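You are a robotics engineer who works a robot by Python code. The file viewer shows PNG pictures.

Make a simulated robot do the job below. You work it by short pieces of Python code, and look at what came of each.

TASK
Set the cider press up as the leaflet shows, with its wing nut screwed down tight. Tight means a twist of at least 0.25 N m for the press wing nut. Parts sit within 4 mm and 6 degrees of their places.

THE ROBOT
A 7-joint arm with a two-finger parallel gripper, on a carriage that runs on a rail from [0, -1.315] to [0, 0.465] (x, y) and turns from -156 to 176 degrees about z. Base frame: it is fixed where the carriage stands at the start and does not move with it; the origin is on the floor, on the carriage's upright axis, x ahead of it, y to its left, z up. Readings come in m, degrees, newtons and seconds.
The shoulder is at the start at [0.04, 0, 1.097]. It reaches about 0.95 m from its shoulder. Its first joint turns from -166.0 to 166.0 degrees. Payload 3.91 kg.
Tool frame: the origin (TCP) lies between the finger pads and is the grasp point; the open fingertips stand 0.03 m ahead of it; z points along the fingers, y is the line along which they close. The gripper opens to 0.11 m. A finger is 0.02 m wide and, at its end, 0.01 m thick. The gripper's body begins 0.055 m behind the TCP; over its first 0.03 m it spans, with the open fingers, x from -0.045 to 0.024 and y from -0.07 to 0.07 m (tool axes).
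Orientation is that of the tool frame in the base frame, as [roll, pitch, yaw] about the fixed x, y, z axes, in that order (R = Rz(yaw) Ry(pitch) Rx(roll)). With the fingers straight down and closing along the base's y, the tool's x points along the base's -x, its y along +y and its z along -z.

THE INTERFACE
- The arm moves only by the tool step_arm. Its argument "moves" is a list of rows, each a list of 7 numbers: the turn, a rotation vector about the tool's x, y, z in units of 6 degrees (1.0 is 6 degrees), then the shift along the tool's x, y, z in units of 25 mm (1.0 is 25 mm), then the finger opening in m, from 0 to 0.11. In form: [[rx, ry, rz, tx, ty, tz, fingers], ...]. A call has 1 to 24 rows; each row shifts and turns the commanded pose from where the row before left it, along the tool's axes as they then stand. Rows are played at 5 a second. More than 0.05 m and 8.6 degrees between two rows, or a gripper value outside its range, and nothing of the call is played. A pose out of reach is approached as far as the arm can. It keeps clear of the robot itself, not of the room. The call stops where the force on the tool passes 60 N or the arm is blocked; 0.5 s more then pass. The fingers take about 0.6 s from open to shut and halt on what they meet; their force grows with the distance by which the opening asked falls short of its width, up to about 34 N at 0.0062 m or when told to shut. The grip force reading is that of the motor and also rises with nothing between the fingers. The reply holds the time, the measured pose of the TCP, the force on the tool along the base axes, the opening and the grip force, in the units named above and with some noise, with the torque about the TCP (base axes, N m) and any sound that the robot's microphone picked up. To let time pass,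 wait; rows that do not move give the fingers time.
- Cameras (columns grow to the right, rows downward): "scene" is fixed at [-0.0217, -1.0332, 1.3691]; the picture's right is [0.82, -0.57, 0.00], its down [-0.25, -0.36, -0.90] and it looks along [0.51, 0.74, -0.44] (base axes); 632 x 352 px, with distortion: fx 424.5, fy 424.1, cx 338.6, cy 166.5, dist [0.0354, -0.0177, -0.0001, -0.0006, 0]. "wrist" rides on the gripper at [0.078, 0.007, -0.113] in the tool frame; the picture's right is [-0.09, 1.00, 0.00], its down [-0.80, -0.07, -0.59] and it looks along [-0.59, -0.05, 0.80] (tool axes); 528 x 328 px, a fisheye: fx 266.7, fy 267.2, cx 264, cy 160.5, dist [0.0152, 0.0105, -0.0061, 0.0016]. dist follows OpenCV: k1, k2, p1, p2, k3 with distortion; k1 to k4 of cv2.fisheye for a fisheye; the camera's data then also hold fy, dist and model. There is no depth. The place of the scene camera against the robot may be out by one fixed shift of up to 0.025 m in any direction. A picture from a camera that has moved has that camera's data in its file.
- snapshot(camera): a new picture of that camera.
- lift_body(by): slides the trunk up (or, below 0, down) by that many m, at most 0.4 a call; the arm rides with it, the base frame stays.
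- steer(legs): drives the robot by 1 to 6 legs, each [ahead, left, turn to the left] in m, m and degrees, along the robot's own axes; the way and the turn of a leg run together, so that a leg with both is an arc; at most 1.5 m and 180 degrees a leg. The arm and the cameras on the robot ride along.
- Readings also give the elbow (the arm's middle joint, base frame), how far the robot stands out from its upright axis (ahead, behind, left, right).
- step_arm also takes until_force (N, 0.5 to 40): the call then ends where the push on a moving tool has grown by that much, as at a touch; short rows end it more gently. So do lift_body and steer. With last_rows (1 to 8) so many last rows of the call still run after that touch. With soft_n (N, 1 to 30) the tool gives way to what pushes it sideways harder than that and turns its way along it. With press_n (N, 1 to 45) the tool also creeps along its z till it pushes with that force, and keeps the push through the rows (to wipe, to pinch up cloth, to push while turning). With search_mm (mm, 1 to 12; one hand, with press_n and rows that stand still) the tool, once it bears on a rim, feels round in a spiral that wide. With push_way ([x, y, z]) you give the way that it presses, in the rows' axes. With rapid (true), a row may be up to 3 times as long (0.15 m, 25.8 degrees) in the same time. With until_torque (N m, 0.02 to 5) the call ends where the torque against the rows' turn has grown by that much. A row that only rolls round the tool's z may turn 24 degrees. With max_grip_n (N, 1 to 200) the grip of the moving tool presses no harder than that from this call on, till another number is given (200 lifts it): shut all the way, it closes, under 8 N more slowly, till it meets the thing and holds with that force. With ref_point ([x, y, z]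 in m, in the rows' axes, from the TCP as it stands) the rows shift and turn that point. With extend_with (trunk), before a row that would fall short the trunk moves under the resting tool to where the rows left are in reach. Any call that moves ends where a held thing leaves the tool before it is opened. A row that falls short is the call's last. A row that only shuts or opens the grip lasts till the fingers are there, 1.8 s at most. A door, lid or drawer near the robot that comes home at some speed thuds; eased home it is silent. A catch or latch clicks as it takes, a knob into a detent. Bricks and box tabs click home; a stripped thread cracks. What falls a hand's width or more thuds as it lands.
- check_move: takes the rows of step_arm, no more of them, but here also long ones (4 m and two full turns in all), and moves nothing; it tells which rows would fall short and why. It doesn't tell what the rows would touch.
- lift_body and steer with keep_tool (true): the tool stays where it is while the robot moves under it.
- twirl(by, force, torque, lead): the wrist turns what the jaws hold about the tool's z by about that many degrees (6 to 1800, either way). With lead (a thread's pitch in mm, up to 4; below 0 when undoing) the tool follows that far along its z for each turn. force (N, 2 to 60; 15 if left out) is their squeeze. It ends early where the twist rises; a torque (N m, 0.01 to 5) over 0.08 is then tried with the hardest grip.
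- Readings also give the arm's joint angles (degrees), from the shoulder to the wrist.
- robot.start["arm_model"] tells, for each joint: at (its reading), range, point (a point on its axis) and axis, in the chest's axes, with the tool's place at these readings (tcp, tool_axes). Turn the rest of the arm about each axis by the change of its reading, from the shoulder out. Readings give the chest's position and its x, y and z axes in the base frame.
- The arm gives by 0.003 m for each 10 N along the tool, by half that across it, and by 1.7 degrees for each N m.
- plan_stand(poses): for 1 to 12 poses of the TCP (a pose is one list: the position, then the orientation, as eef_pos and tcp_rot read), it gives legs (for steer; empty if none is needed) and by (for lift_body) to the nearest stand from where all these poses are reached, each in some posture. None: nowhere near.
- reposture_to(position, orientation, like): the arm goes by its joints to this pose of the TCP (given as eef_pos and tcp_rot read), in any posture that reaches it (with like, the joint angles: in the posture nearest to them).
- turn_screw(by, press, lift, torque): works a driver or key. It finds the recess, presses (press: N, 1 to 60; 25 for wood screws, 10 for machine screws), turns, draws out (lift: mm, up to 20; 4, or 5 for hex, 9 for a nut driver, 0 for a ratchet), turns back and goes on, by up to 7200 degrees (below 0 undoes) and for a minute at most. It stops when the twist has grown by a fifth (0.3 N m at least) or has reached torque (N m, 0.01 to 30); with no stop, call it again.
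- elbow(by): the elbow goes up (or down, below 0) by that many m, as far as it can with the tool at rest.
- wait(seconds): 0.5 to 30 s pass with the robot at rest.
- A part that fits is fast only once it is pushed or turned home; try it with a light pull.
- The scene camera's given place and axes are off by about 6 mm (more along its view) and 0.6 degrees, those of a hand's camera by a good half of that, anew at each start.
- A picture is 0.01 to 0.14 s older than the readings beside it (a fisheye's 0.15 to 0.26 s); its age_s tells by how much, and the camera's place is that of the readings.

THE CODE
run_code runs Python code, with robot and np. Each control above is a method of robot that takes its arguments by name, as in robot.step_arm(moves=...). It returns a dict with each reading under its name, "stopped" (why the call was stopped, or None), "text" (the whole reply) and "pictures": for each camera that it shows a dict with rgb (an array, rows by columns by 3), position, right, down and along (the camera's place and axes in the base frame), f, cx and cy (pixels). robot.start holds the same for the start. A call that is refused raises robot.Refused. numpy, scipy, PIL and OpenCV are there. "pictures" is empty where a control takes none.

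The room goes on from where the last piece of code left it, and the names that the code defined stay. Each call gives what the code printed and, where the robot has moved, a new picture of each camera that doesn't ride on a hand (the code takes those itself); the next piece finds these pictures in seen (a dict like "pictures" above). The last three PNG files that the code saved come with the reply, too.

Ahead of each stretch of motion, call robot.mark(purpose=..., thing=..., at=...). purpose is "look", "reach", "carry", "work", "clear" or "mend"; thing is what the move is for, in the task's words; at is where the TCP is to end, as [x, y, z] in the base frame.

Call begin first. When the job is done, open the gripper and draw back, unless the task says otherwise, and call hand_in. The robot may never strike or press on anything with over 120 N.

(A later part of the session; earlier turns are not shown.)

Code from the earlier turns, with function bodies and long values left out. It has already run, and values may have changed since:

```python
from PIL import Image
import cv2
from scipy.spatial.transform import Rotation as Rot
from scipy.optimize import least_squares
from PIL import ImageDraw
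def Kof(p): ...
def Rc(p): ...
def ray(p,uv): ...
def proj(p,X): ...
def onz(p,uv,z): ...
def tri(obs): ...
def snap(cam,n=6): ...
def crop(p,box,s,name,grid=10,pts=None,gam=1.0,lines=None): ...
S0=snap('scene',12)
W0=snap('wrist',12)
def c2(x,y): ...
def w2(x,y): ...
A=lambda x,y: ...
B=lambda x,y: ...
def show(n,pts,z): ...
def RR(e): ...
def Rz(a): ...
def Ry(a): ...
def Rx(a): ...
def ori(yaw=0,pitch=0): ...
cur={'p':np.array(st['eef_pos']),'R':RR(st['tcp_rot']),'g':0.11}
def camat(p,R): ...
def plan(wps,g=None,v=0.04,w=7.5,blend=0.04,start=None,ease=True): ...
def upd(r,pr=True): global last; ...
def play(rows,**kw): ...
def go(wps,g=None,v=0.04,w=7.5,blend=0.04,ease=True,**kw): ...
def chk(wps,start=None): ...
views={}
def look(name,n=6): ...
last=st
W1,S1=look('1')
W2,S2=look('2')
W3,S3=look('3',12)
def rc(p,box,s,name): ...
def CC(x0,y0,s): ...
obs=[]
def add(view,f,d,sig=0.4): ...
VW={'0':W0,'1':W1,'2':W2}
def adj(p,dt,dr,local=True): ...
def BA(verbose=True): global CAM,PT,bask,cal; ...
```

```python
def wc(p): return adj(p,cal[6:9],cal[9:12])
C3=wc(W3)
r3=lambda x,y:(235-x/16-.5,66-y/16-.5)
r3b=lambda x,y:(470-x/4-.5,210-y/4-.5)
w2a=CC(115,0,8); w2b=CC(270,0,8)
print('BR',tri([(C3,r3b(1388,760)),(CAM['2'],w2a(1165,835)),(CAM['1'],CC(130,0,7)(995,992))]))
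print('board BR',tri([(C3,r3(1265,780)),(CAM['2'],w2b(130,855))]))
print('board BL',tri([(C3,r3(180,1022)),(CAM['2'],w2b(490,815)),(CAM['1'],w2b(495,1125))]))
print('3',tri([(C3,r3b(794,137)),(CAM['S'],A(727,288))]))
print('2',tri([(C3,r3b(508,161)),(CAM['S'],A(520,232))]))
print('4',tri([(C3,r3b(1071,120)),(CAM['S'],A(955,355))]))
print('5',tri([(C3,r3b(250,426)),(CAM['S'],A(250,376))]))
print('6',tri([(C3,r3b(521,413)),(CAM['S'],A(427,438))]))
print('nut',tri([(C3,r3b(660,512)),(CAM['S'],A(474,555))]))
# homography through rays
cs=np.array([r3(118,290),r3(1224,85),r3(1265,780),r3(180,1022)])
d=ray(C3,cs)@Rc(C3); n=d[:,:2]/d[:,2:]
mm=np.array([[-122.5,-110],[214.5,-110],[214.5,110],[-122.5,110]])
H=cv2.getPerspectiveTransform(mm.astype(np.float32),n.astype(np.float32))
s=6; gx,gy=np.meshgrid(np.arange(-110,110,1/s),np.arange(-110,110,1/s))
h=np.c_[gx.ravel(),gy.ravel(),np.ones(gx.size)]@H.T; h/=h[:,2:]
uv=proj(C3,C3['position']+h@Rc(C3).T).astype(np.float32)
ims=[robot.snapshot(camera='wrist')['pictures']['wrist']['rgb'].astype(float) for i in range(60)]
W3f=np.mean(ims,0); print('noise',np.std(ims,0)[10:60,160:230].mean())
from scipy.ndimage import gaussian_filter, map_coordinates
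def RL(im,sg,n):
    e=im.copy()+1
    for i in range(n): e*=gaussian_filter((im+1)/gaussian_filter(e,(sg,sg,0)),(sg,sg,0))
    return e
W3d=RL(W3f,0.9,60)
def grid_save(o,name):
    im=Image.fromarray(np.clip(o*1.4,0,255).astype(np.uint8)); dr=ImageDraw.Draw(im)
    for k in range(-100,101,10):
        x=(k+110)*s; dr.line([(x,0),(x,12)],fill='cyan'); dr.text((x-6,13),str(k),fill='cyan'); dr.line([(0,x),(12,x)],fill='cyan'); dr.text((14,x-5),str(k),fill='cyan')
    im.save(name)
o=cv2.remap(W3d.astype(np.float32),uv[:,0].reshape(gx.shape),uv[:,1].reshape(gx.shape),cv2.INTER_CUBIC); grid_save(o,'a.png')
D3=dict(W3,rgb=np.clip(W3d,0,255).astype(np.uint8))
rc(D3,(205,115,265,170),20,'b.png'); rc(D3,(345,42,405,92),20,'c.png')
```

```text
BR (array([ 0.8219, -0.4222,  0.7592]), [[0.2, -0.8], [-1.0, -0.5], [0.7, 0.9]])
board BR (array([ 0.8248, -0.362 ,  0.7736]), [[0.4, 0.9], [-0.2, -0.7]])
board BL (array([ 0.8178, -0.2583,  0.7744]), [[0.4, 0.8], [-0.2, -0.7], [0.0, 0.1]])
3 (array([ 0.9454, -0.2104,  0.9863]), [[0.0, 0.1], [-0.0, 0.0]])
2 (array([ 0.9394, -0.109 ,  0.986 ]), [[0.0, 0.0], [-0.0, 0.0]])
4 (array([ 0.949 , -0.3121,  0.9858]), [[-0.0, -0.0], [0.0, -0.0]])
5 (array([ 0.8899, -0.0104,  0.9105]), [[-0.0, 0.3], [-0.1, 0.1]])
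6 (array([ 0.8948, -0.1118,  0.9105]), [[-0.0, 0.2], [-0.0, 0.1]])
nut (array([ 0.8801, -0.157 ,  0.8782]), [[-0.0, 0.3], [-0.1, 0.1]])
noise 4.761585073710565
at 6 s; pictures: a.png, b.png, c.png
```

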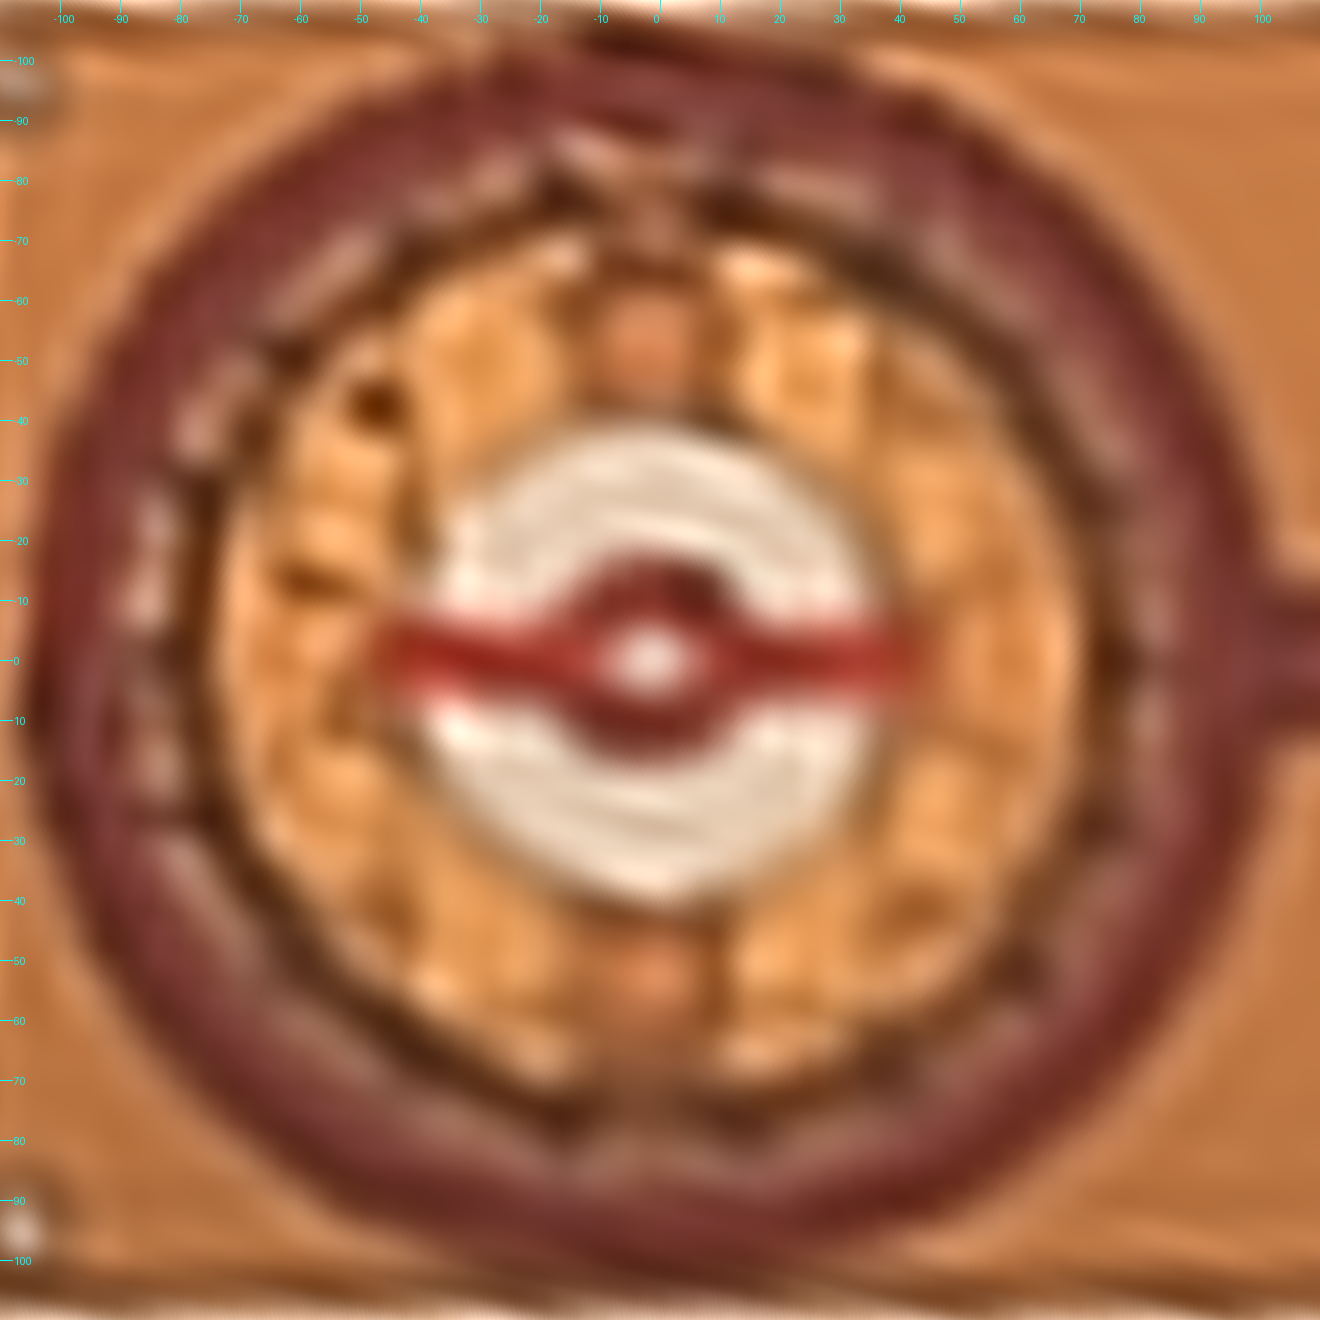

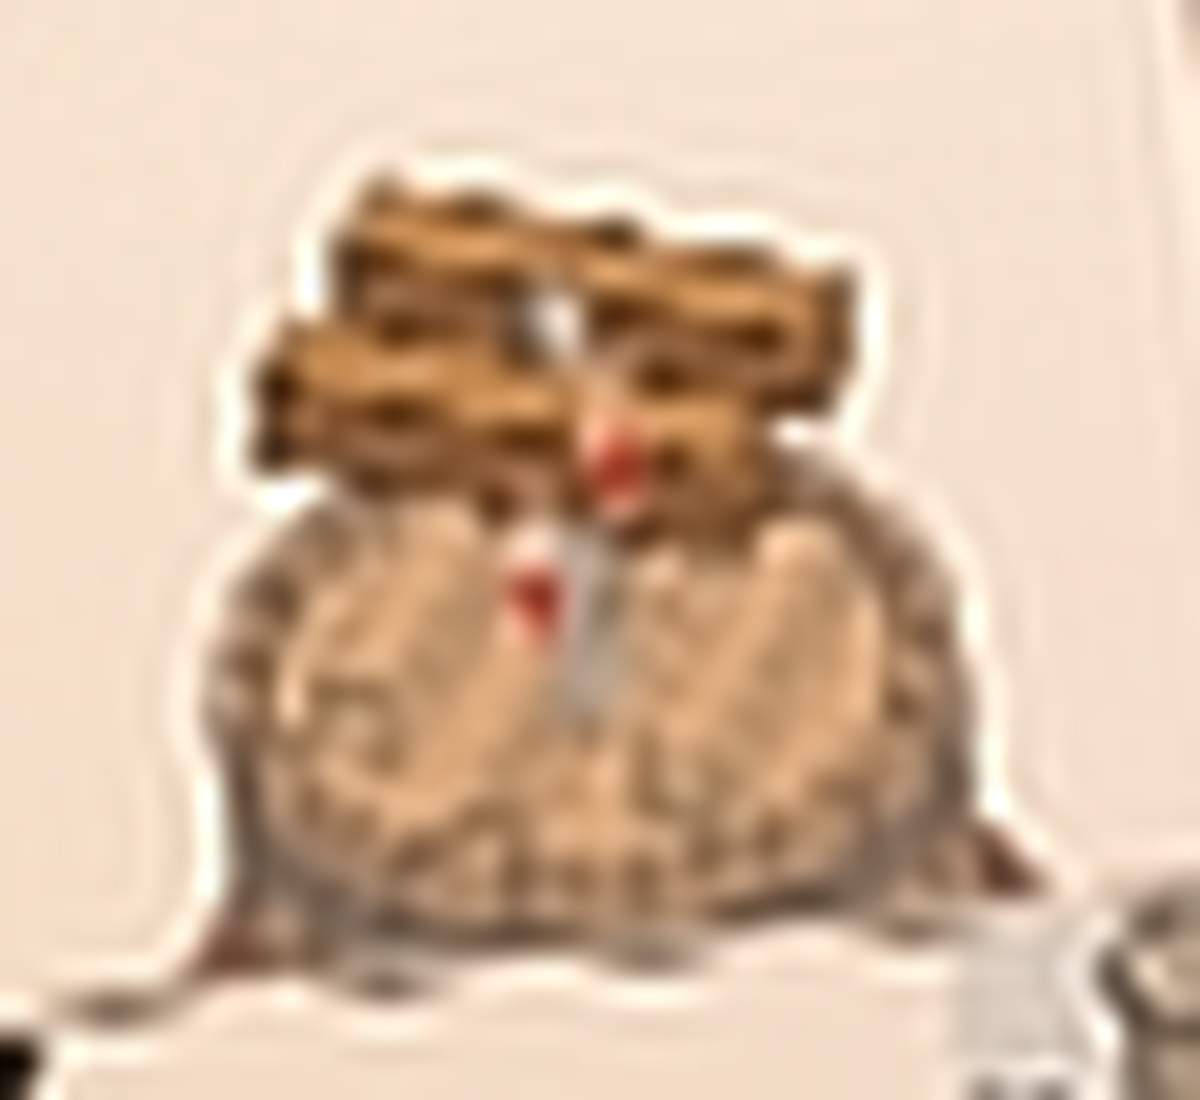

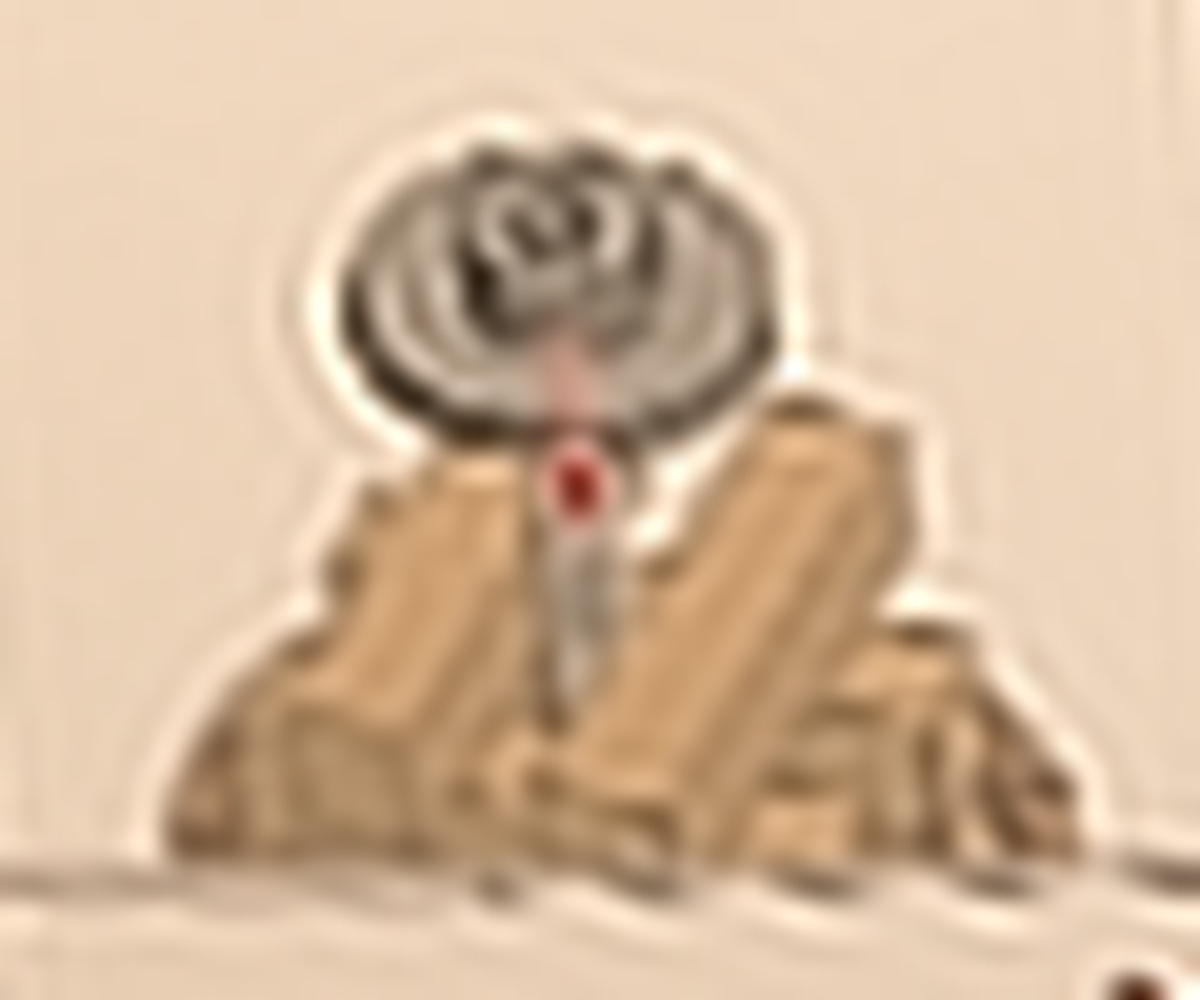

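```python
def u(a): return np.array([np.cos(np.radians(a)),np.sin(np.radians(a)),0])
Z=np.array([0,0,1.])
hc=np.array([0.6557,-0.0315,0]); G=hc+0.028*u(6.5)+0.799*Z; Rg=ori(6.5,-15)
chk([(G+0.07*Z,Rg),(G,Rg)])
robot.mark(purpose='reach',thing='first half plate',at=G.tolist())
go([(G+0.07*Z,Rg)],g=0.045)
W4,S4=look('4',10)
crop(W4,(140,0,400,200),6,'a.png')
crop(S4,(270,60,410,190),9,'b.png')
```

```text
every row is in reach
t 7.8 pos [0.6824, -0.0305, 0.8693] rot [179.9, -15.2, -173.2] F [0.5, -0.8, 0.9] M [0.03, -0.01, 0.01] w 0.0454 gf 0.1 
  q [-10.9, 70.0, -31.0, 53.0, 26.6, 78.0, -21.2] stop None {"joints allow a turn about the tool's z of": [200.0, -170.0]}
at 8 s; pictures: scene, a.png, b.png
```

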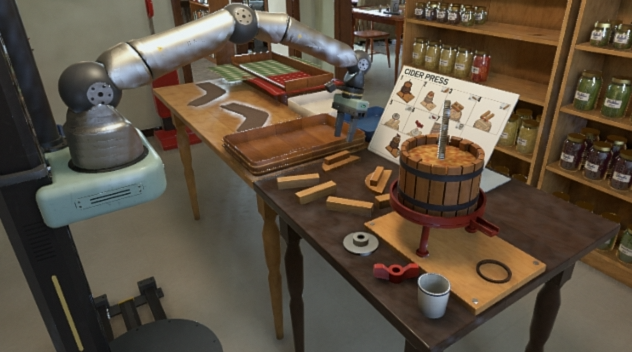

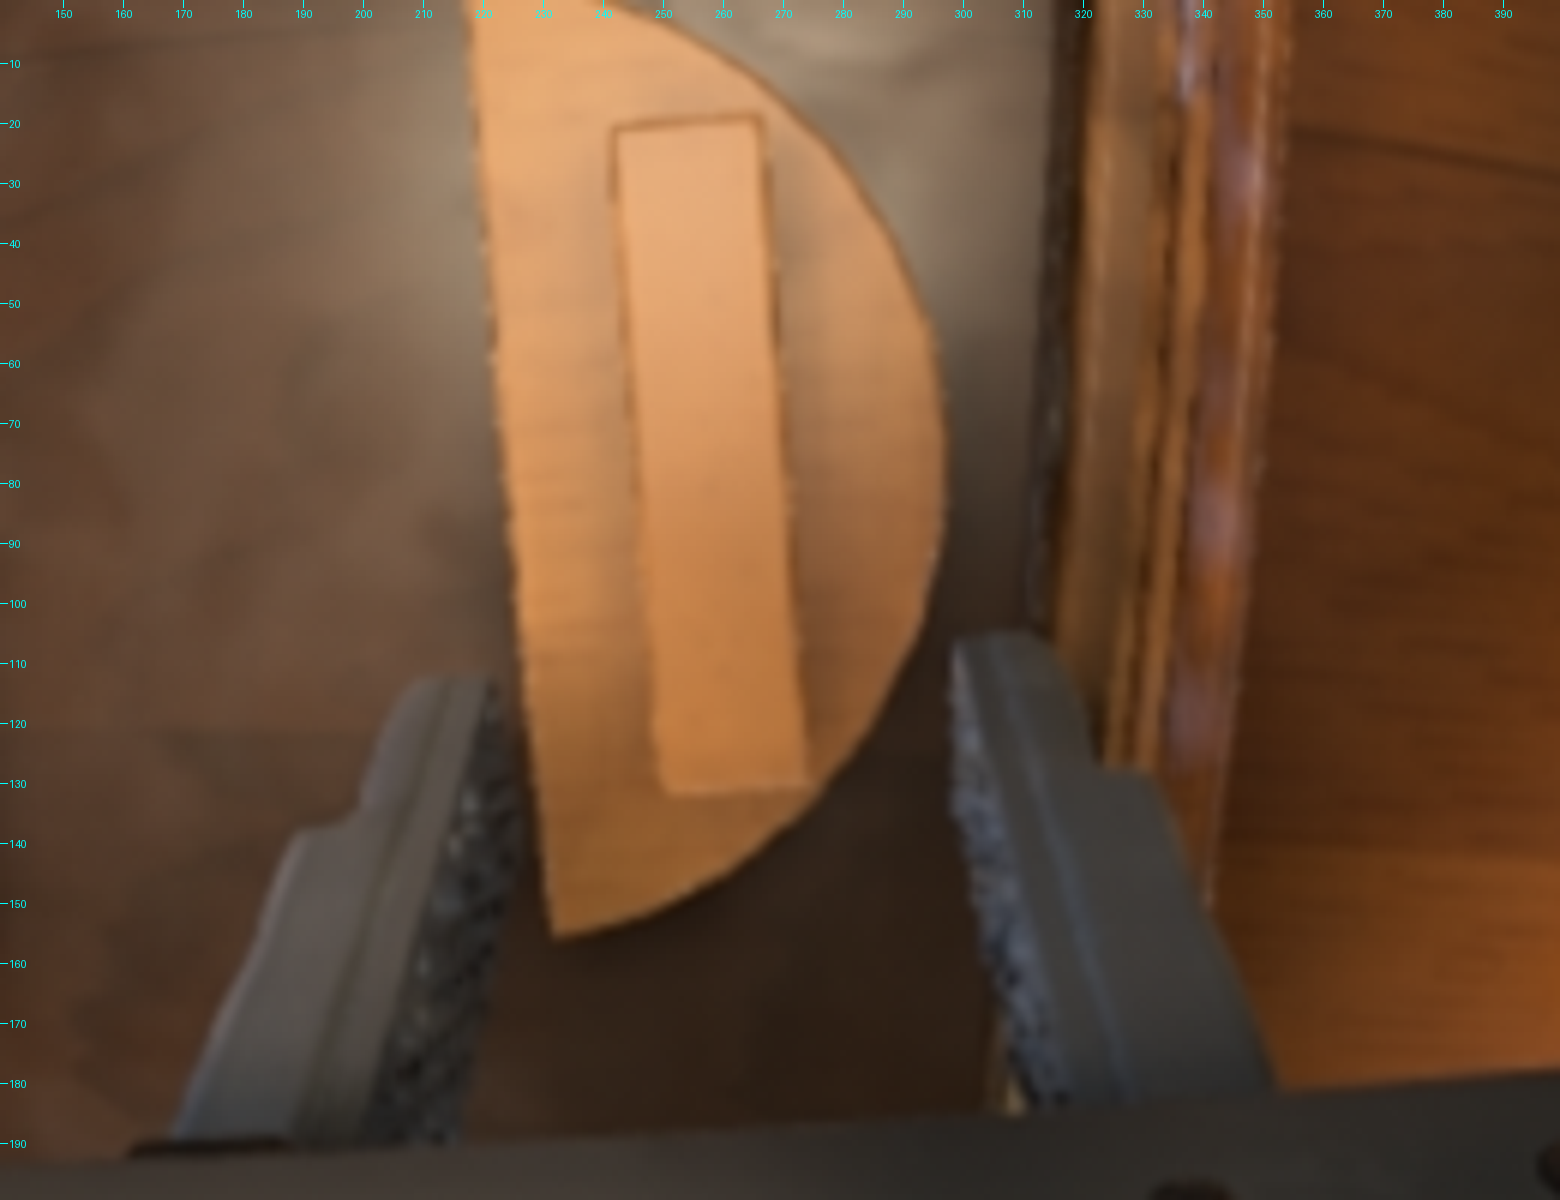

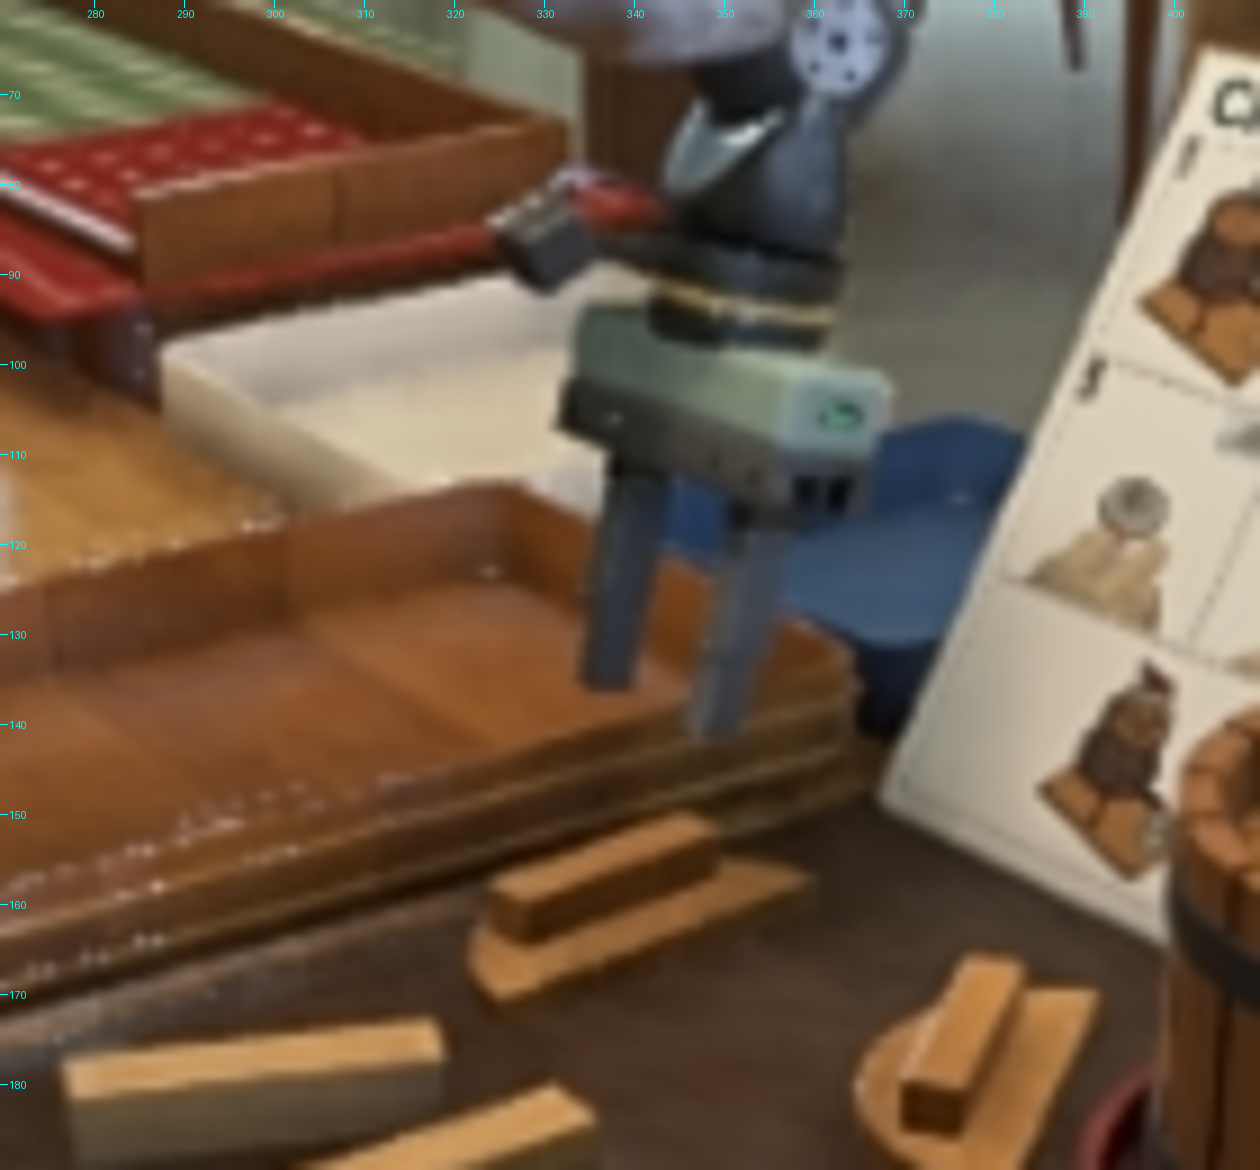

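```python
f4=CC(140,0,6)
add('4',f4,dict(h1d=(614,129),h1a=(762,118),h1b=(810,785),h1c=(662,797),h1f=(553,940)),0.6)
VW['4']=W4
obs[:]=[o for o in obs if not (o[0]=='S' and o[1]=='m1')]
# nominal mount, averaged
Ts=[v['R'].T@(v['w']['position']-v['p']) for v in views.values()]; Rs=Rot.from_matrix([v['R'].T@Rc(v['w']) for v in views.values()])
print(np.array(Ts)); print(np.degrees((Rs.mean().inv()*Rs).as_rotvec()))
camT=np.mean(Ts,0); camR=Rs.mean().as_matrix()
TC=camat(np.zeros(3),np.eye(3))
fing=[((.01,-.0227,.03),f4(497,678)),((.01,.0227,.03),f4(951,640)),((-.01,-.0227,.03),f4(522,850)),((-.01,.0227,.03),f4(951,815)),
((.01,-.055,.03),CC(130,0,7)(303,826)),((-.01,-.055,.03),CC(130,0,7)(357,990)),((.01,.055,.03),CC(270,0,8)(642,838)),((-.01,.055,.03),CC(270,0,8)(630,1035))]
for X,uv in fing: print(X,np.round(uv,1),(proj(wc(TC),X)-uv).round(1),(proj(TC,X)-uv).round(1))
v=views['4']
print(proj(CAM['S'],[v['p']+v['R']@np.array(a) for a in [(0,-.0327,.03),(0,.0227,.03)]]),CC(270,60,9)(716,740),CC(270,60,9)(607,690))
print({n:(proj(wc(W4),PT[n])-uv).round(1) for vv,n,uv,_ in obs if vv=='4' and n in PT})
BA()
```

```text
[[ 0.0779  0.0058 -0.1134]
 [ 0.078   0.0053 -0.1118]
 [ 0.0768  0.0067 -0.111 ]
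 [ 0.0783  0.0063 -0.1121]
 [ 0.0786  0.0053 -0.1127]]
[[-0.0047  0.1046  0.006 ]
 [-0.0319  0.0045  0.0482]
 [ 0.0553 -0.0415 -0.0766]
 [ 0.1236 -0.0064  0.025 ]
 [-0.1424 -0.0611 -0.0026]]
(0.01, -0.0227, 0.03) [222.3 112.5] [2.  0.3] [4.1 0.5]
(0.01, 0.0227, 0.03) [298.  106.2] [2.8 0.8] [4.9 0.8]
(-0.01, -0.0227, 0.03) [226.5 141.2] [ 2.9 -0. ] [5.  0.1]
(-0.01, 0.0227, 0.03) [298.  135.3] [3.2 0.7] [5.3 0.6]
(0.01, -0.055, 0.03) [172.8 117.5] [0.9 0.7] [3. 1.]
(-0.01, -0.055, 0.03) [180.5 140.9] [0.9 4.2] [3.  4.4]
(0.01, 0.055, 0.03) [349.8 104.2] [3.8 0.2] [5.8 0.1]
(-0.01, 0.055, 0.03) [348.2 128.9] [2.6 4.1] [4.6 3.9]
[[348.5054 140.1139]
 [336.6888 135.0186]] (349.05555555555554, 141.72222222222223) (336.94444444444446, 136.16666666666669)
{'h1d': array([7.2, 8.4]), 'h1b': array([8.7, 9.9]), 'h1c': array([10.1,  8. ]), 'h1f': array([9. , 8.9])}
rms 0.7101857113901171 
scene [-0.0009  0.0204 -0.0022 -0.004  -0.0052  0.0016] 
wrist [-0.0004  0.0017 -0.004   0.0073  0.0024 -0.0063] sd [0.003  0.0032 0.0041 0.0027 0.0021 0.003 ] 
basket [ 0.6103 -0.4889  0.9848  0.0808  0.0024] 0.13541999967836546 [0.0038 0.0032 0.0042 0.0004 0.0035]
[[ 0.      0.0002  0.0002 -0.0011 -0.0002  0.    ]
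 [ 0.0003 -0.0005 -0.0003  0.0001  0.0002  0.0004]
 [-0.0009  0.      0.      0.0043 -0.0002 -0.0006]
 [ 0.0002  0.0002 -0.0001 -0.0003  0.0004 -0.0002]]
0 []
1 [('g50', [1.3, 0.3]), ('g130', [-0.7, -0.3]), ('g150', [-0.6, 1.7]), ('g170', [0.2, 0.8]), ('g250', [-0.7, -0.4]), ('g310', [-0.5, 0.5])]
2 [('g10', [0.6, 0.3]), ('g30', [0.7, 0.2]), ('g130', [-0.8, 0.5]), ('g270', [-1.0, -0.3])]
4 []
S [('g290', [-0.8, -0.3]), ('g190', [0.7, -0.5]), ('g170', [1.3, -0.2]), ('g150', [0.6, 0.4])]
LBL [ 0.7958 -0.0033  0.7618]
b1a [ 0.4295 -0.0517  0.7834]
b1b [ 0.5418 -0.0968  0.7834]
b1c [ 0.531  -0.1224  0.7834]
b2b [ 0.5494 -0.1558  0.7834]
b2c [ 0.5486 -0.1835  0.7834]
b3a [ 0.4952 -0.2258  0.7834]
b3b [ 0.5703 -0.3198  0.7834]
b3c [ 0.5493 -0.3363  0.7834]
b3d [ 0.4745 -0.2424  0.7834]
b4a [ 0.5922 -0.2968  0.7834]
b4b [ 0.7112 -0.3178  0.7834]
b4c [ 0.7063 -0.3445  0.7834]
b4d [ 0.5872 -0.323   0.7834]
c1 [ 0.5009 -0.3691  0.7741]
c2 [ 0.5014 -0.7032  0.7742]
c4 [ 0.7189 -0.3679  0.7741]
cup [ 0.4494 -0.6449  0.8169]
h1a [ 0.6026 -0.0353  0.7919]
h1b [ 0.6913 -0.025   0.7919]
h1c [ 0.6933 -0.0448  0.7919]
h1d [ 0.6043 -0.0543  0.7918]
h1e [ 0.5774 -0.0786  0.7721]
h1f [ 0.7229 -0.0628  0.7721]
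h2a [ 0.6314 -0.2282  0.7919]
h2b [ 0.7009 -0.1734  0.7919]
h2d [ 0.6423 -0.2422  0.7918]
h2e [ 0.6345 -0.2766  0.772 ]
h2f [ 0.7484 -0.1882  0.7721]
m1 [ 0.5691 -0.4651  0.9652]
m2 [ 0.5779 -0.4501  0.967 ]
m3 [ 0.579  -0.5406  0.9639]
m4 [ 0.6656 -0.4509  0.9686]
nut [ 0.4491 -0.5445  0.7791]
ring [ 0.6106 -0.6574  0.7772]
s1 [ 0.5152 -0.3837  0.7758]
s2 [ 0.5156 -0.6894  0.7758]
s4 [ 0.7053 -0.3838  0.7758]
top [ 0.6105 -0.4886  1.0908]
wh [ 0.4581 -0.4145  0.7795]
at 8 s; pictures: none, as the robot has not moved
```

```python
for i in range(3):
    pp=robot.snapshot(camera='wrist')['pictures']['wrist']; print(pp['position'],pp['along'],W4['position'])
camT=np.array([0.078,0.0066,-0.1126]); TC=camat(np.zeros(3),np.eye(3))
def toolpose(w):
    M=Rc(w); U,_,Vt=np.linalg.svd(M); R=U@Vt@camR.T; return w['position']-R@camT,R
fing=[f for i,f in enumerate(fing) if i not in (5,7)]
sfing=[('4',(0,-.0327,.03),CC(270,60,9)(716,740)),('4',(0,.0227,.03),CC(270,60,9)(607,690))]
VW['3']=W3
add('3',r3b,dict(L3=(794,137),L2=(508,161),L4=(1071,120),L5=(250,426),L6=(521,413),Ln=(660,512),LBR=(1388,760)),0.5)
add('S',A,dict(L3=(727,288),L2=(520,232),L4=(955,355),L5=(250,376),L6=(427,438),Ln=(474,555)),0.5)
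add('2',w2a,dict(LBR=(1165,835)),0.6); add('1',CC(130,0,7),dict(LBR=(995,992)),0.6)
add('3',r3,dict(Lc=(565,588),Lcup=(1112,470)),0.4); add('2',CC(0,0,3),dict(Lc=(950,348),Lcup=(881,355)),0.5); add('1',CC(0,0,3),dict(Lc=(961,459),Lcup=(903,466)),0.5)
def intr(p,k):
    q=dict(p); q['f']=p['f']*(1+k[0]); q['fy']=p['fy']*(1+k[0]); q['cx']=p['cx']+k[1]*100; q['cy']=p['cy']+k[2]*100; return q
def wc(p): return intr(adj(p,cal[6:9],cal[9:12]),cal[12:15])
groups_extra=[]
def BA(verbose=True,sp=.0008,sr=.002):
    global cal,PT,CAM,bask
    names=sorted({o[1] for o in obs if o[1][0]!='g'}); names=[n for n in names if sum(o[1]==n for o in obs)>1]
    vs=list(VW); raw=dict(VW,S=S0); N0=18
    X0=np.array([tri([(raw[o[0]],o[2]) for o in obs if o[1]==n])[0] for n in names])
    x0=np.r_[np.zeros(N0+6*len(vs)),[0.61,-0.48,.98,0.081,0],X0.ravel()]; nb=N0+6*len(vs)
    by={v:[o for o in obs if o[0]==v and (o[1] in names or o[1][0]=='g')] for v in raw}
    def un(x):
        C={'S':intr(adj(S0,x[:3],x[3:6]),x[15:18]),'T':intr(adj(TC,x[6:9],x[9:12]),x[12:15])}
        for i,v in enumerate(vs): e=x[N0+6*i:N0+6+6*i]; C[v]=intr(adj(VW[v],x[6:9]+e[:3],x[9:12]+e[3:]),x[12:15])
        b=x[nb:nb+5]; P=dict(zip(names,x[nb+5:].reshape(-1,3)))
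        for a in range(10,360,20): t=np.radians(a)+b[4]; P['g%d'%a]=b[:3]+b[3]*np.array([np.cos(t),np.sin(t),0])
        return C,P,b
    groups=[[n for n in names if n[0]=='b'],[n for n in names if n[0]=='s' and n[1] in '1234'],[n for n in names if n[0]=='c' and n[1] in '1234'],[n for n in names if n[0]=='h' and n[2] in 'ef'],[n for n in names if n[0]=='h' and n[2] in 'abcd']]
    def fr(C): return (proj(C['T'],[f[0] for f in fing])-np.array([f[1] for f in fing]))
    SX=np.array([toolpose(VW[v])[0]+toolpose(VW[v])[1]@np.array(X) for v,X,_ in sfing])
    def sfr(C): return proj(C['S'],SX)-np.array([f[2] for f in sfing])
    def res(x):
        C,P,b=un(x); r=[]
        for v,O in by.items():
            if O: r.append(((proj(C[v],[P[o[1]] for o in O])-np.array([o[2] for o in O]))/np.array([o[3] for o in O])[:,None]).ravel())
        r+= [fr(C).ravel()/.8,sfr(C).ravel()/.6]
        r=np.concatenate(r); r=np.sign(r)*np.sqrt(2*(np.sqrt(1+r*r)-1)); r=[r]
        r+= [x[:3]/.015,x[3:6]/.008,x[6:9]/.003,x[9:12]/.005,x[12:15]/[.004,.01,.01],x[15:18]/[.004,.01,.01]]
        for i in range(len(vs)): e=x[N0+6*i:N0+6+6*i]; r+=[e[:3]/sp,e[3:]/sr]
        for G_ in groups: z=np.array([P[n][2] for n in G_]); r.append((z-z.mean())/.0003)
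        return np.concatenate(r)
    s=least_squares(res,x0,x_scale=0.001,diff_step=None); CAM,PT,bask=un(s.x); cal=s.x[:N0]
    sd=np.sqrt(np.diag(np.linalg.inv(s.jac.T@s.jac)))
    print('rms',np.sqrt(np.mean(s.fun**2)),'\nscene',cal[:6],'\nwrist',cal[6:12],'sd',sd[6:12],'\nintr',cal[12:],'\nbasket',bask,np.degrees(bask[4]),sd[nb:nb+5]); print(vs);print(s.x[N0:nb].reshape(-1,6)); print('fing',fr(CAM).round(1).tolist(),sfr(CAM).round(1).tolist())
    for v,O in by.items():
        print(v,[(o[1],(proj(CAM[v],PT[o[1]])-o[2]).round(1).tolist()) for o in O if np.linalg.norm(proj(CAM[v],PT[o[1]])-o[2])>0.9])
    if verbose:
        print('; '.join('%s %s'%(n,PT[n]) for n in names))
BA()
```

```text
[ 0.6358 -0.0309  0.9987] [ 0.3669 -0.0096 -0.9302] [ 0.6358 -0.0309  0.9987]
[ 0.6358 -0.0309  0.9987] [ 0.3669 -0.0096 -0.9302] [ 0.6358 -0.0309  0.9987]
[ 0.6358 -0.0309  0.9987] [ 0.3669 -0.0096 -0.9302] [ 0.6358 -0.0309  0.9987]
rms 0.5835353158555342 
scene [-0.0001  0.0182  0.0005 -0.0054 -0.0057  0.0041] 
wrist [ 0.002   0.0018 -0.0016  0.003   0.0015 -0.0051] sd [0.0005 0.0005 0.001  0.0031 0.0032 0.0022] 
intr [-0.0031 -0.0009  0.0096  0.0014  0.0002  0.001 ] 
basket [ 0.6119 -0.4868  0.9842  0.0808  0.0006] 0.031677001939552626 [0.0011 0.0008 0.0013 0.0003 0.0029]
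['0', '1', '2', '4', '3']
[[ 0.0002  0.0003  0.0005 -0.0014  0.0002 -0.0002]
 [ 0.0004 -0.0005 -0.0004 -0.0008  0.     -0.    ]
 [-0.0009  0.0001 -0.0002  0.003  -0.0001 -0.0012]
 [ 0.0003  0.001  -0.     -0.0014  0.0006 -0.0004]
 [-0.0001  0.0001 -0.0003  0.0001 -0.0008  0.001 ]]
fing [[0.0, -0.2], [-0.5, 0.4], [0.9, -1.0], [0.1, -0.1], [0.1, 0.1], [-0.1, -0.1]] [[0.5, -0.8], [0.7, -0.4]]
0 []
1 [('g50', [1.3, 0.2]), ('g150', [-0.6, 1.7]), ('LBR', [0.9, 0.8])]
2 [('g130', [-0.7, 0.5]), ('g270', [-1.0, -0.3])]
4 []
3 []
S [('g170', [1.2, -0.1])]
L2 [ 0.9346 -0.1099  0.9876]; L3 [ 0.9406 -0.2107  0.9881]; L4 [ 0.944  -0.3119  0.9878]; L5 [ 0.8838 -0.0128  0.9129]; L6 [ 0.8896 -0.1127  0.9128]; LBL [0.7986 0.0005 0.7599]; LBR [ 0.8185 -0.4235  0.7612]; Lc [ 0.8354 -0.2965  0.8009]; Lcup [ 0.8377 -0.3492  0.8015]; Ln [ 0.875  -0.1576  0.8807]; b1a [ 0.4311 -0.0492  0.7832]; b1b [ 0.5434 -0.0945  0.7832]; b1c [ 0.5326 -0.12    0.7832]; b2b [ 0.5511 -0.1534  0.7832]; b2c [ 0.5503 -0.1811  0.7832]; b3a [ 0.4969 -0.2234  0.7832]; b3b [ 0.5719 -0.3175  0.7832]; b3c [ 0.5509 -0.3339  0.7832]; b3d [ 0.4761 -0.24    0.7831]; b4a [ 0.5938 -0.2946  0.7832]; b4b [ 0.713  -0.3156  0.7832]; b4c [ 0.7081 -0.3423  0.7832]; b4d [ 0.5887 -0.3208  0.7831]; c1 [ 0.5023 -0.3668  0.7741]; c2 [ 0.5023 -0.7007  0.7741]; c4 [ 0.7206 -0.3658  0.7741]; cup [ 0.4504 -0.6424  0.817 ]; h1a [ 0.6044 -0.0326  0.7912]; h1b [ 0.6929 -0.0225  0.7912]; h1c [ 0.6949 -0.0422  0.7913]; h1d [ 0.6061 -0.0516  0.7911]; h1e [ 0.5792 -0.0761  0.7714]; h1f [ 0.7245 -0.0603  0.7714]; h2a [ 0.6332 -0.2258  0.7912]; h2b [ 0.7027 -0.1709  0.7912]; h2d [ 0.6441 -0.2398  0.7912]; h2e [ 0.6363 -0.2742  0.7713]; h2f [ 0.7503 -0.1858  0.7714]; m1 [ 0.5707 -0.4629  0.9645]; m2 [ 0.5796 -0.4479  0.9665]; m3 [ 0.5804 -0.5384  0.9632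]; m4 [ 0.6672 -0.4487  0.9682]; nut [ 0.4503 -0.5421  0.7791]; ring [ 0.6114 -0.6551  0.7771]; s1 [ 0.5166 -0.3814  0.7758]; s2 [ 0.5165 -0.687   0.7758]; s4 [ 0.7069 -0.3816  0.7758]; top [ 0.6122 -0.4865  1.09  ]; wh [ 0.4595 -0.4121  0.7795]
at 8 s; pictures: none, as the robot has not moved
```

```python
def sync(w=None):
    if w is None: w=robot.snapshot(camera='wrist')['pictures']['wrist']
    p,R=toolpose(w); pe=np.array(last['eef_pos']); Re=RR(last['tcp_rot'])
    cur['p']=(p+pe)/2; cur['R']=Rot.from_matrix([R,Re]).mean().as_matrix()
    return p,Rot.from_matrix(R).as_euler('xyz',degrees=True)
print(sync(W4))
hc=np.array([0.6496,-0.0372,0]); G=hc+0.028*u(6.2)+0.806*Z; Rg=ori(6.2,-15)
robot.mark(purpose='reach',thing='first half plate',at=G.tolist())
rows=plan([(G,Rg)],v=0.02)+[[0,0,0,0,0,0,0.0]]
play(rows)
W5,S5=look('5',10); print(G,sync(W5))
crop(W5,(140,0,400,200),6,'a.png')
crop(S5,(290,90,390,190),9,'b.png')
```

```text
(array([ 0.6823, -0.032 ,  0.8697]), array([ 179.9723,  -15.0627, -173.2355]))
t 9.8 pos [0.6787, -0.0331, 0.8051] rot [179.9, -14.6, -174.0] F [-0.7, 0.2, 2.9] M [0.03, 0.06, 0.03] w 0.0192 gf 34.1 
  q [-9.9, 75.1, -29.1, 52.7, 27.5, 72.6, -20.4] stop None {"joints allow a turn about the tool's z of": [200.0, -170.0]}
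[ 0.6774 -0.0342  0.806 ] (array([ 0.6789, -0.0345,  0.8063]), array([ 179.8488,  -14.7673, -174.0984]))
at 10 s; pictures: scene, a.png, b.png
```

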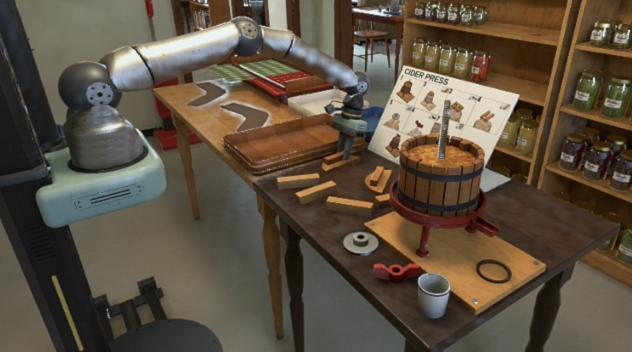

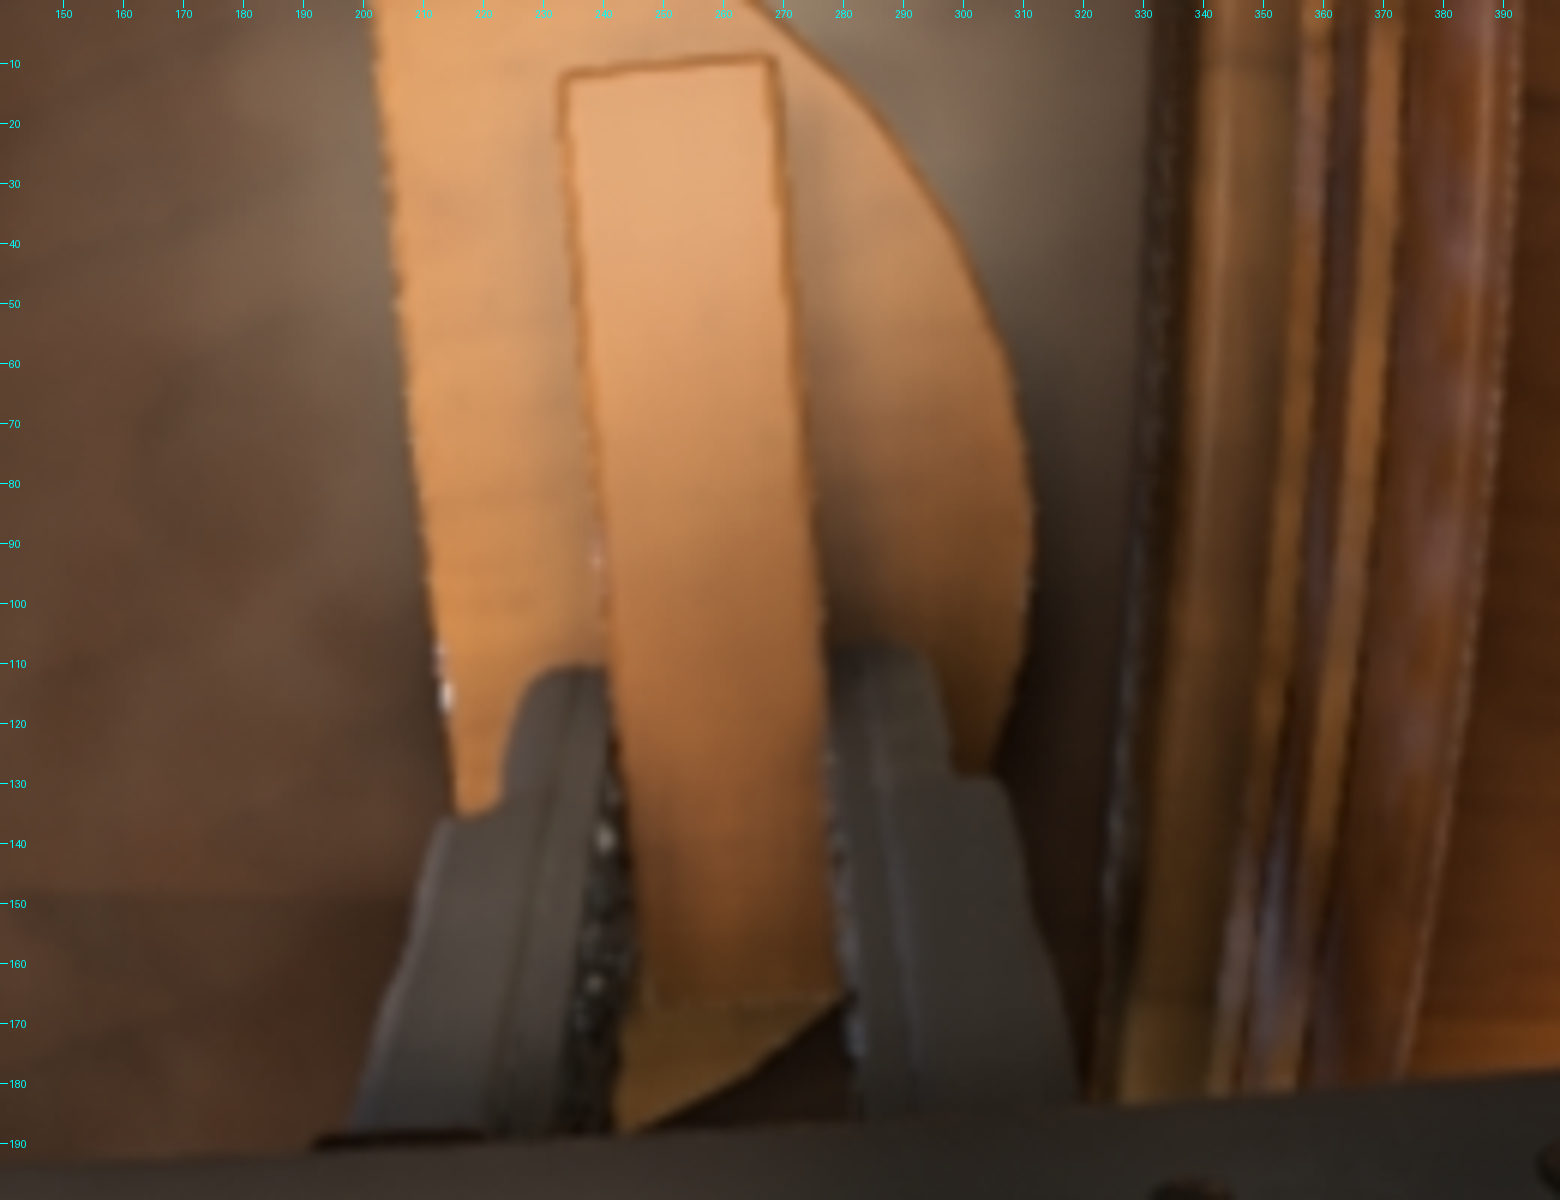

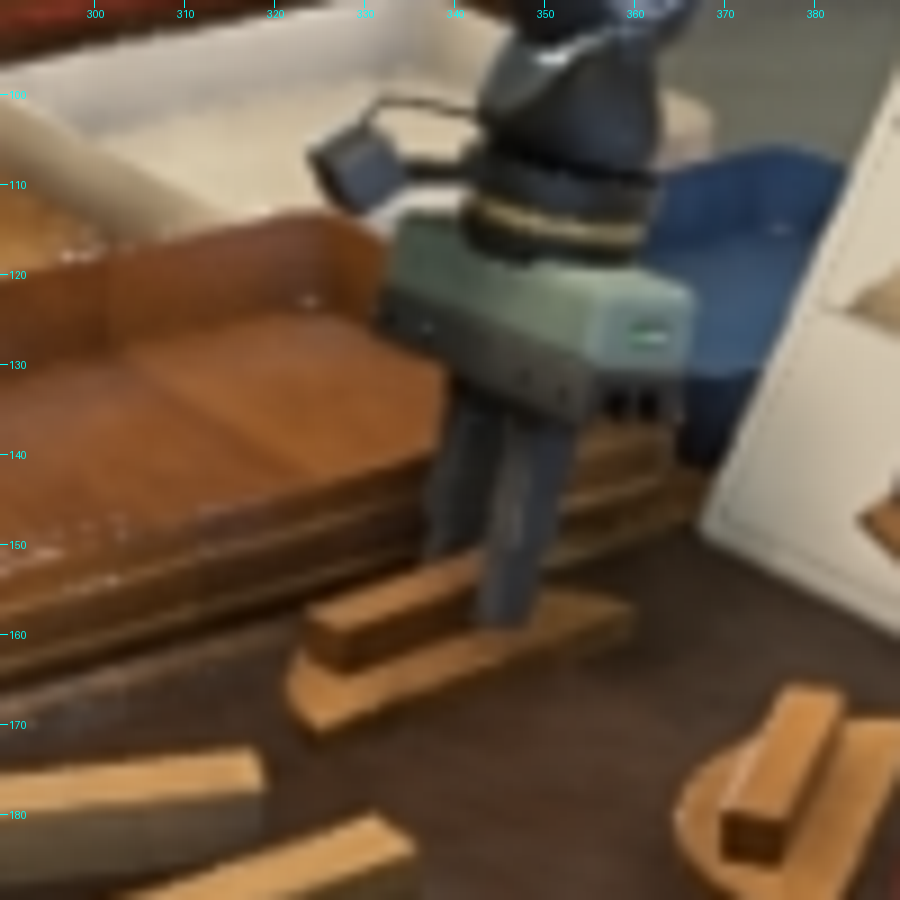

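```python
C5=wc(W5); C4=CAM['4']
def circ(X):
    s=least_squares(lambda c:np.linalg.norm(X[:,:2]-c[:2],axis=1)-c[2],[*X[:,:2].mean(0),.05]); return s.x,np.abs(s.fun).max()
def line(X):
    c=X[:,:2].mean(0); d=np.linalg.svd(X[:,:2]-c)[2][0]; d=d*np.sign(d[0]); return c,d
def halfm(C,f,hd,ch,arc,zh=0.7912,zp=0.7714):
    Hh=onz(C,[f(*p) for p in hd],zh); Ch=onz(C,[f(*p) for p in ch],zp); Ar=onz(C,[f(*p) for p in arc],zp)
    c,d=line(Ch); n=np.array([-d[1],d[0]]); cc,e=circ(Ar)
    print('handle c',Hh.mean(0),[round(np.linalg.norm(Hh[i]-Hh[i-1]),4) for i in range(4)],'ang',np.degrees(np.arctan2(d[1],d[0])),'circle',cc,e,'chord off',(c-cc[:2])@n,'handle from chord',(Hh.mean(0)[:2]-c)@n,'along',(Hh.mean(0)[:2]-cc[:2])@d,'sag',cc[2]-(c-cc[:2])@n)
    return Hh,c,d
halfm(C4,f4,[(614,129),(762,118),(810,785),(662,797)],[(470,30),(483,200),(497,400),(516,600),(537,800),(553,938)],[(600,3),(745,70),(850,180),(925,320),(947,470),(922,630),(850,760),(720,880),(556,939)])
Hh,c,d=halfm(C5,f4,[(562,77),(773,59),(842,993),(645,1010)],[(378,50),(398,300),(422,500),(455,800)],[(760,3),(870,105),(960,240),(1018,400),(1033,540),(1015,700),(780,1050),(640,1130)])
# basket inner
for nm,C,f,pts in [('2',CAM['2'],w2a,[(570,925),(870,890),(985,790),(1062,672),(1108,560),(1010,225),(875,103),(352,112),(240,222),(172,365),(178,515),(222,655),(318,770)]),('1',CAM['1'],CC(130,0,7),[(850,1118),(930,1075),(1020,930),(1013,840),(970,755),(420,810),(412,895),(435,975),(490,1045),(565,1105)])]:
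    print(nm,circ(onz(C,[f(*p) for p in pts],bask[2])))
print('lugs',onz(CAM['2'],[w2a(*p) for p in [(467,62),(572,40),(579,118),(485,135),(665,852),(752,845),(765,903),(672,908)]],bask[2])-bask[:3])
print('spindle top',circ(onz(CAM['2'],[w2a(*p) for p in [(383,880),(398,918),(437,938),(478,922),(497,890)]],1.09)))
print('mash far edge',[circ(onz(CAM['2'],[w2a(*p) for p in [(232,400),(250,560),(330,690),(600,835),(860,812),(990,725),(1075,590),(300,190),(400,100)]],z))[0] for z in (.96,.965,.97)])
print('spindle base',[ (z,onz(CAM['S'],CC(390,90,12)(618,815),z)) for z in (.96,.965,.97)])
```

```text
handle c [ 0.6495 -0.0373  0.7912] [np.float64(0.0893), np.float64(0.0188), np.float64(0.0888), np.float64(0.0202)] ang 5.882825510536561 circle [ 0.654  -0.0766  0.0721] 0.0005020522554439882 chord off 0.00887359601375033 handle from chord 0.030722286259962376 along -0.00040687616528917457 sag 0.06325642050847237
handle c [ 0.6497 -0.0373  0.7912] [np.float64(0.0892), np.float64(0.0187), np.float64(0.0885), np.float64(0.0197)] ang 5.371099722798129 circle [ 0.6536 -0.0767  0.0725] 0.00023002685272627277 chord off 0.009044379730170285 handle from chord 0.030522648537111532 along -0.00022444240268604932 sag 0.06344130151259518
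2 (array([ 0.6129, -0.4869,  0.0758]), np.float64(0.0031360843912886793))
1 (array([ 0.6118, -0.4862,  0.0739]), np.float64(0.0016285348004938527))
lugs [[-0.0742 -0.0075  0.    ]
 [-0.0743  0.0083  0.    ]
 [-0.0627  0.0069  0.    ]
 [-0.0629 -0.0073  0.    ]
 [ 0.0624 -0.0072  0.    ]
 [ 0.0629  0.0081  0.    ]
 [ 0.0749  0.0079  0.    ]
 [ 0.0738 -0.0087  0.    ]]
spindle top (array([ 0.6118, -0.4862,  0.0068]), np.float64(0.0005387656850007402))
mash far edge [array([ 0.6145, -0.4883,  0.0742]), array([ 0.6126, -0.4868,  0.0731]), array([ 0.6107, -0.4853,  0.0719])]
spindle base [(0.96, array([ 0.6217, -0.4796,  0.96  ])), (0.965, array([ 0.6135, -0.4868,  0.965 ])), (0.97, array([ 0.6052, -0.4939,  0.97  ]))]
at 10 s; pictures: none, as the robot has not moved
```

```python
def hold(w,o,yaw):
    p,R=toolpose(w); return (R.T@(np.array(o)-p),R.T@Rz(yaw))
def toolfor(h,o,yaw):
    R=Rz(yaw)@h[1].T; return np.array(o)-R@h[0],R
def objof(h,p,R):
    return p+R@h[0],Rot.from_matrix(R@h[1]).as_euler('xyz',degrees=True)
hd=hold(W5,[0.6536,-0.0767,0.760],5.7)
ax=np.array([0.612,-0.4866,0])
T=toolfor(hd,ax+[0,0.0003,0.965],0); print(T[0])
robot.mark(purpose='carry',thing='first half plate',at=T[0].tolist())
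up=toolfor(hd,[0.612,-0.09,1.02],0)
chk([up])
go([(cur['p']+0.05*Z,cur['R']),up])
r=upd(robot.steer(legs=[[0,-0.35,0]])); print(r['robot x, y, heading'],r['chest position'],r['chest axes'])
W6,S6=look('6',10); print(sync(W6),objof(hd,*toolpose(W6)))
crop(W6,(60,0,400,200),4.5,'a.png')
```

```text
[ 0.6414 -0.4468  1.0113]
every row is in reach
t 11.6 pos [0.6486, -0.0451, 1.0102] rot [-179.9, -14.7, -178.3] F [1.0, -1.2, -0.1] M [0.0, -0.01, -0.01] w 0.0 gf 26.4 
  q [-13.1, 54.2, -34.3, 62.7, 23.7, 84.8, -19.4] stop stopped in row 7: the held thing left the tool; the commanded pose is now the measured one {"joints allow a turn about the tool's z of": [210.0, -170.0], 'heard': 'thud', 'stopped in row 7': 'the held thing left the tool; the commanded pose is now the measured one'}
t 14.0 pos [0.6487, -0.3899, 1.0099] rot [180.0, -14.7, -178.3] F [1.0, 0.9, -0.3] M [0.0, 0.01, -0.01] w 0.0 gf 26.9 
  q [-13.1, 54.2, -34.3, 62.6, 23.8, 84.7, -19.4] stop None {}
[0.0038, -0.348, 0.2] [0.0003, -0.3453, 1.0993] [[1.0, 0.0, 0.0], [0.0, 1.0, -0.0001], [0.0, 0.0001, 1.0]]
(array([ 0.6494, -0.3901,  1.0108]), array([ 179.9219,  -14.6762, -178.3078])) (array([ 0.6211, -0.4304,  0.9645]), array([-0.0703, -0.0913,  1.5092]))
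at 14 s; pictures: scene, a.png
```

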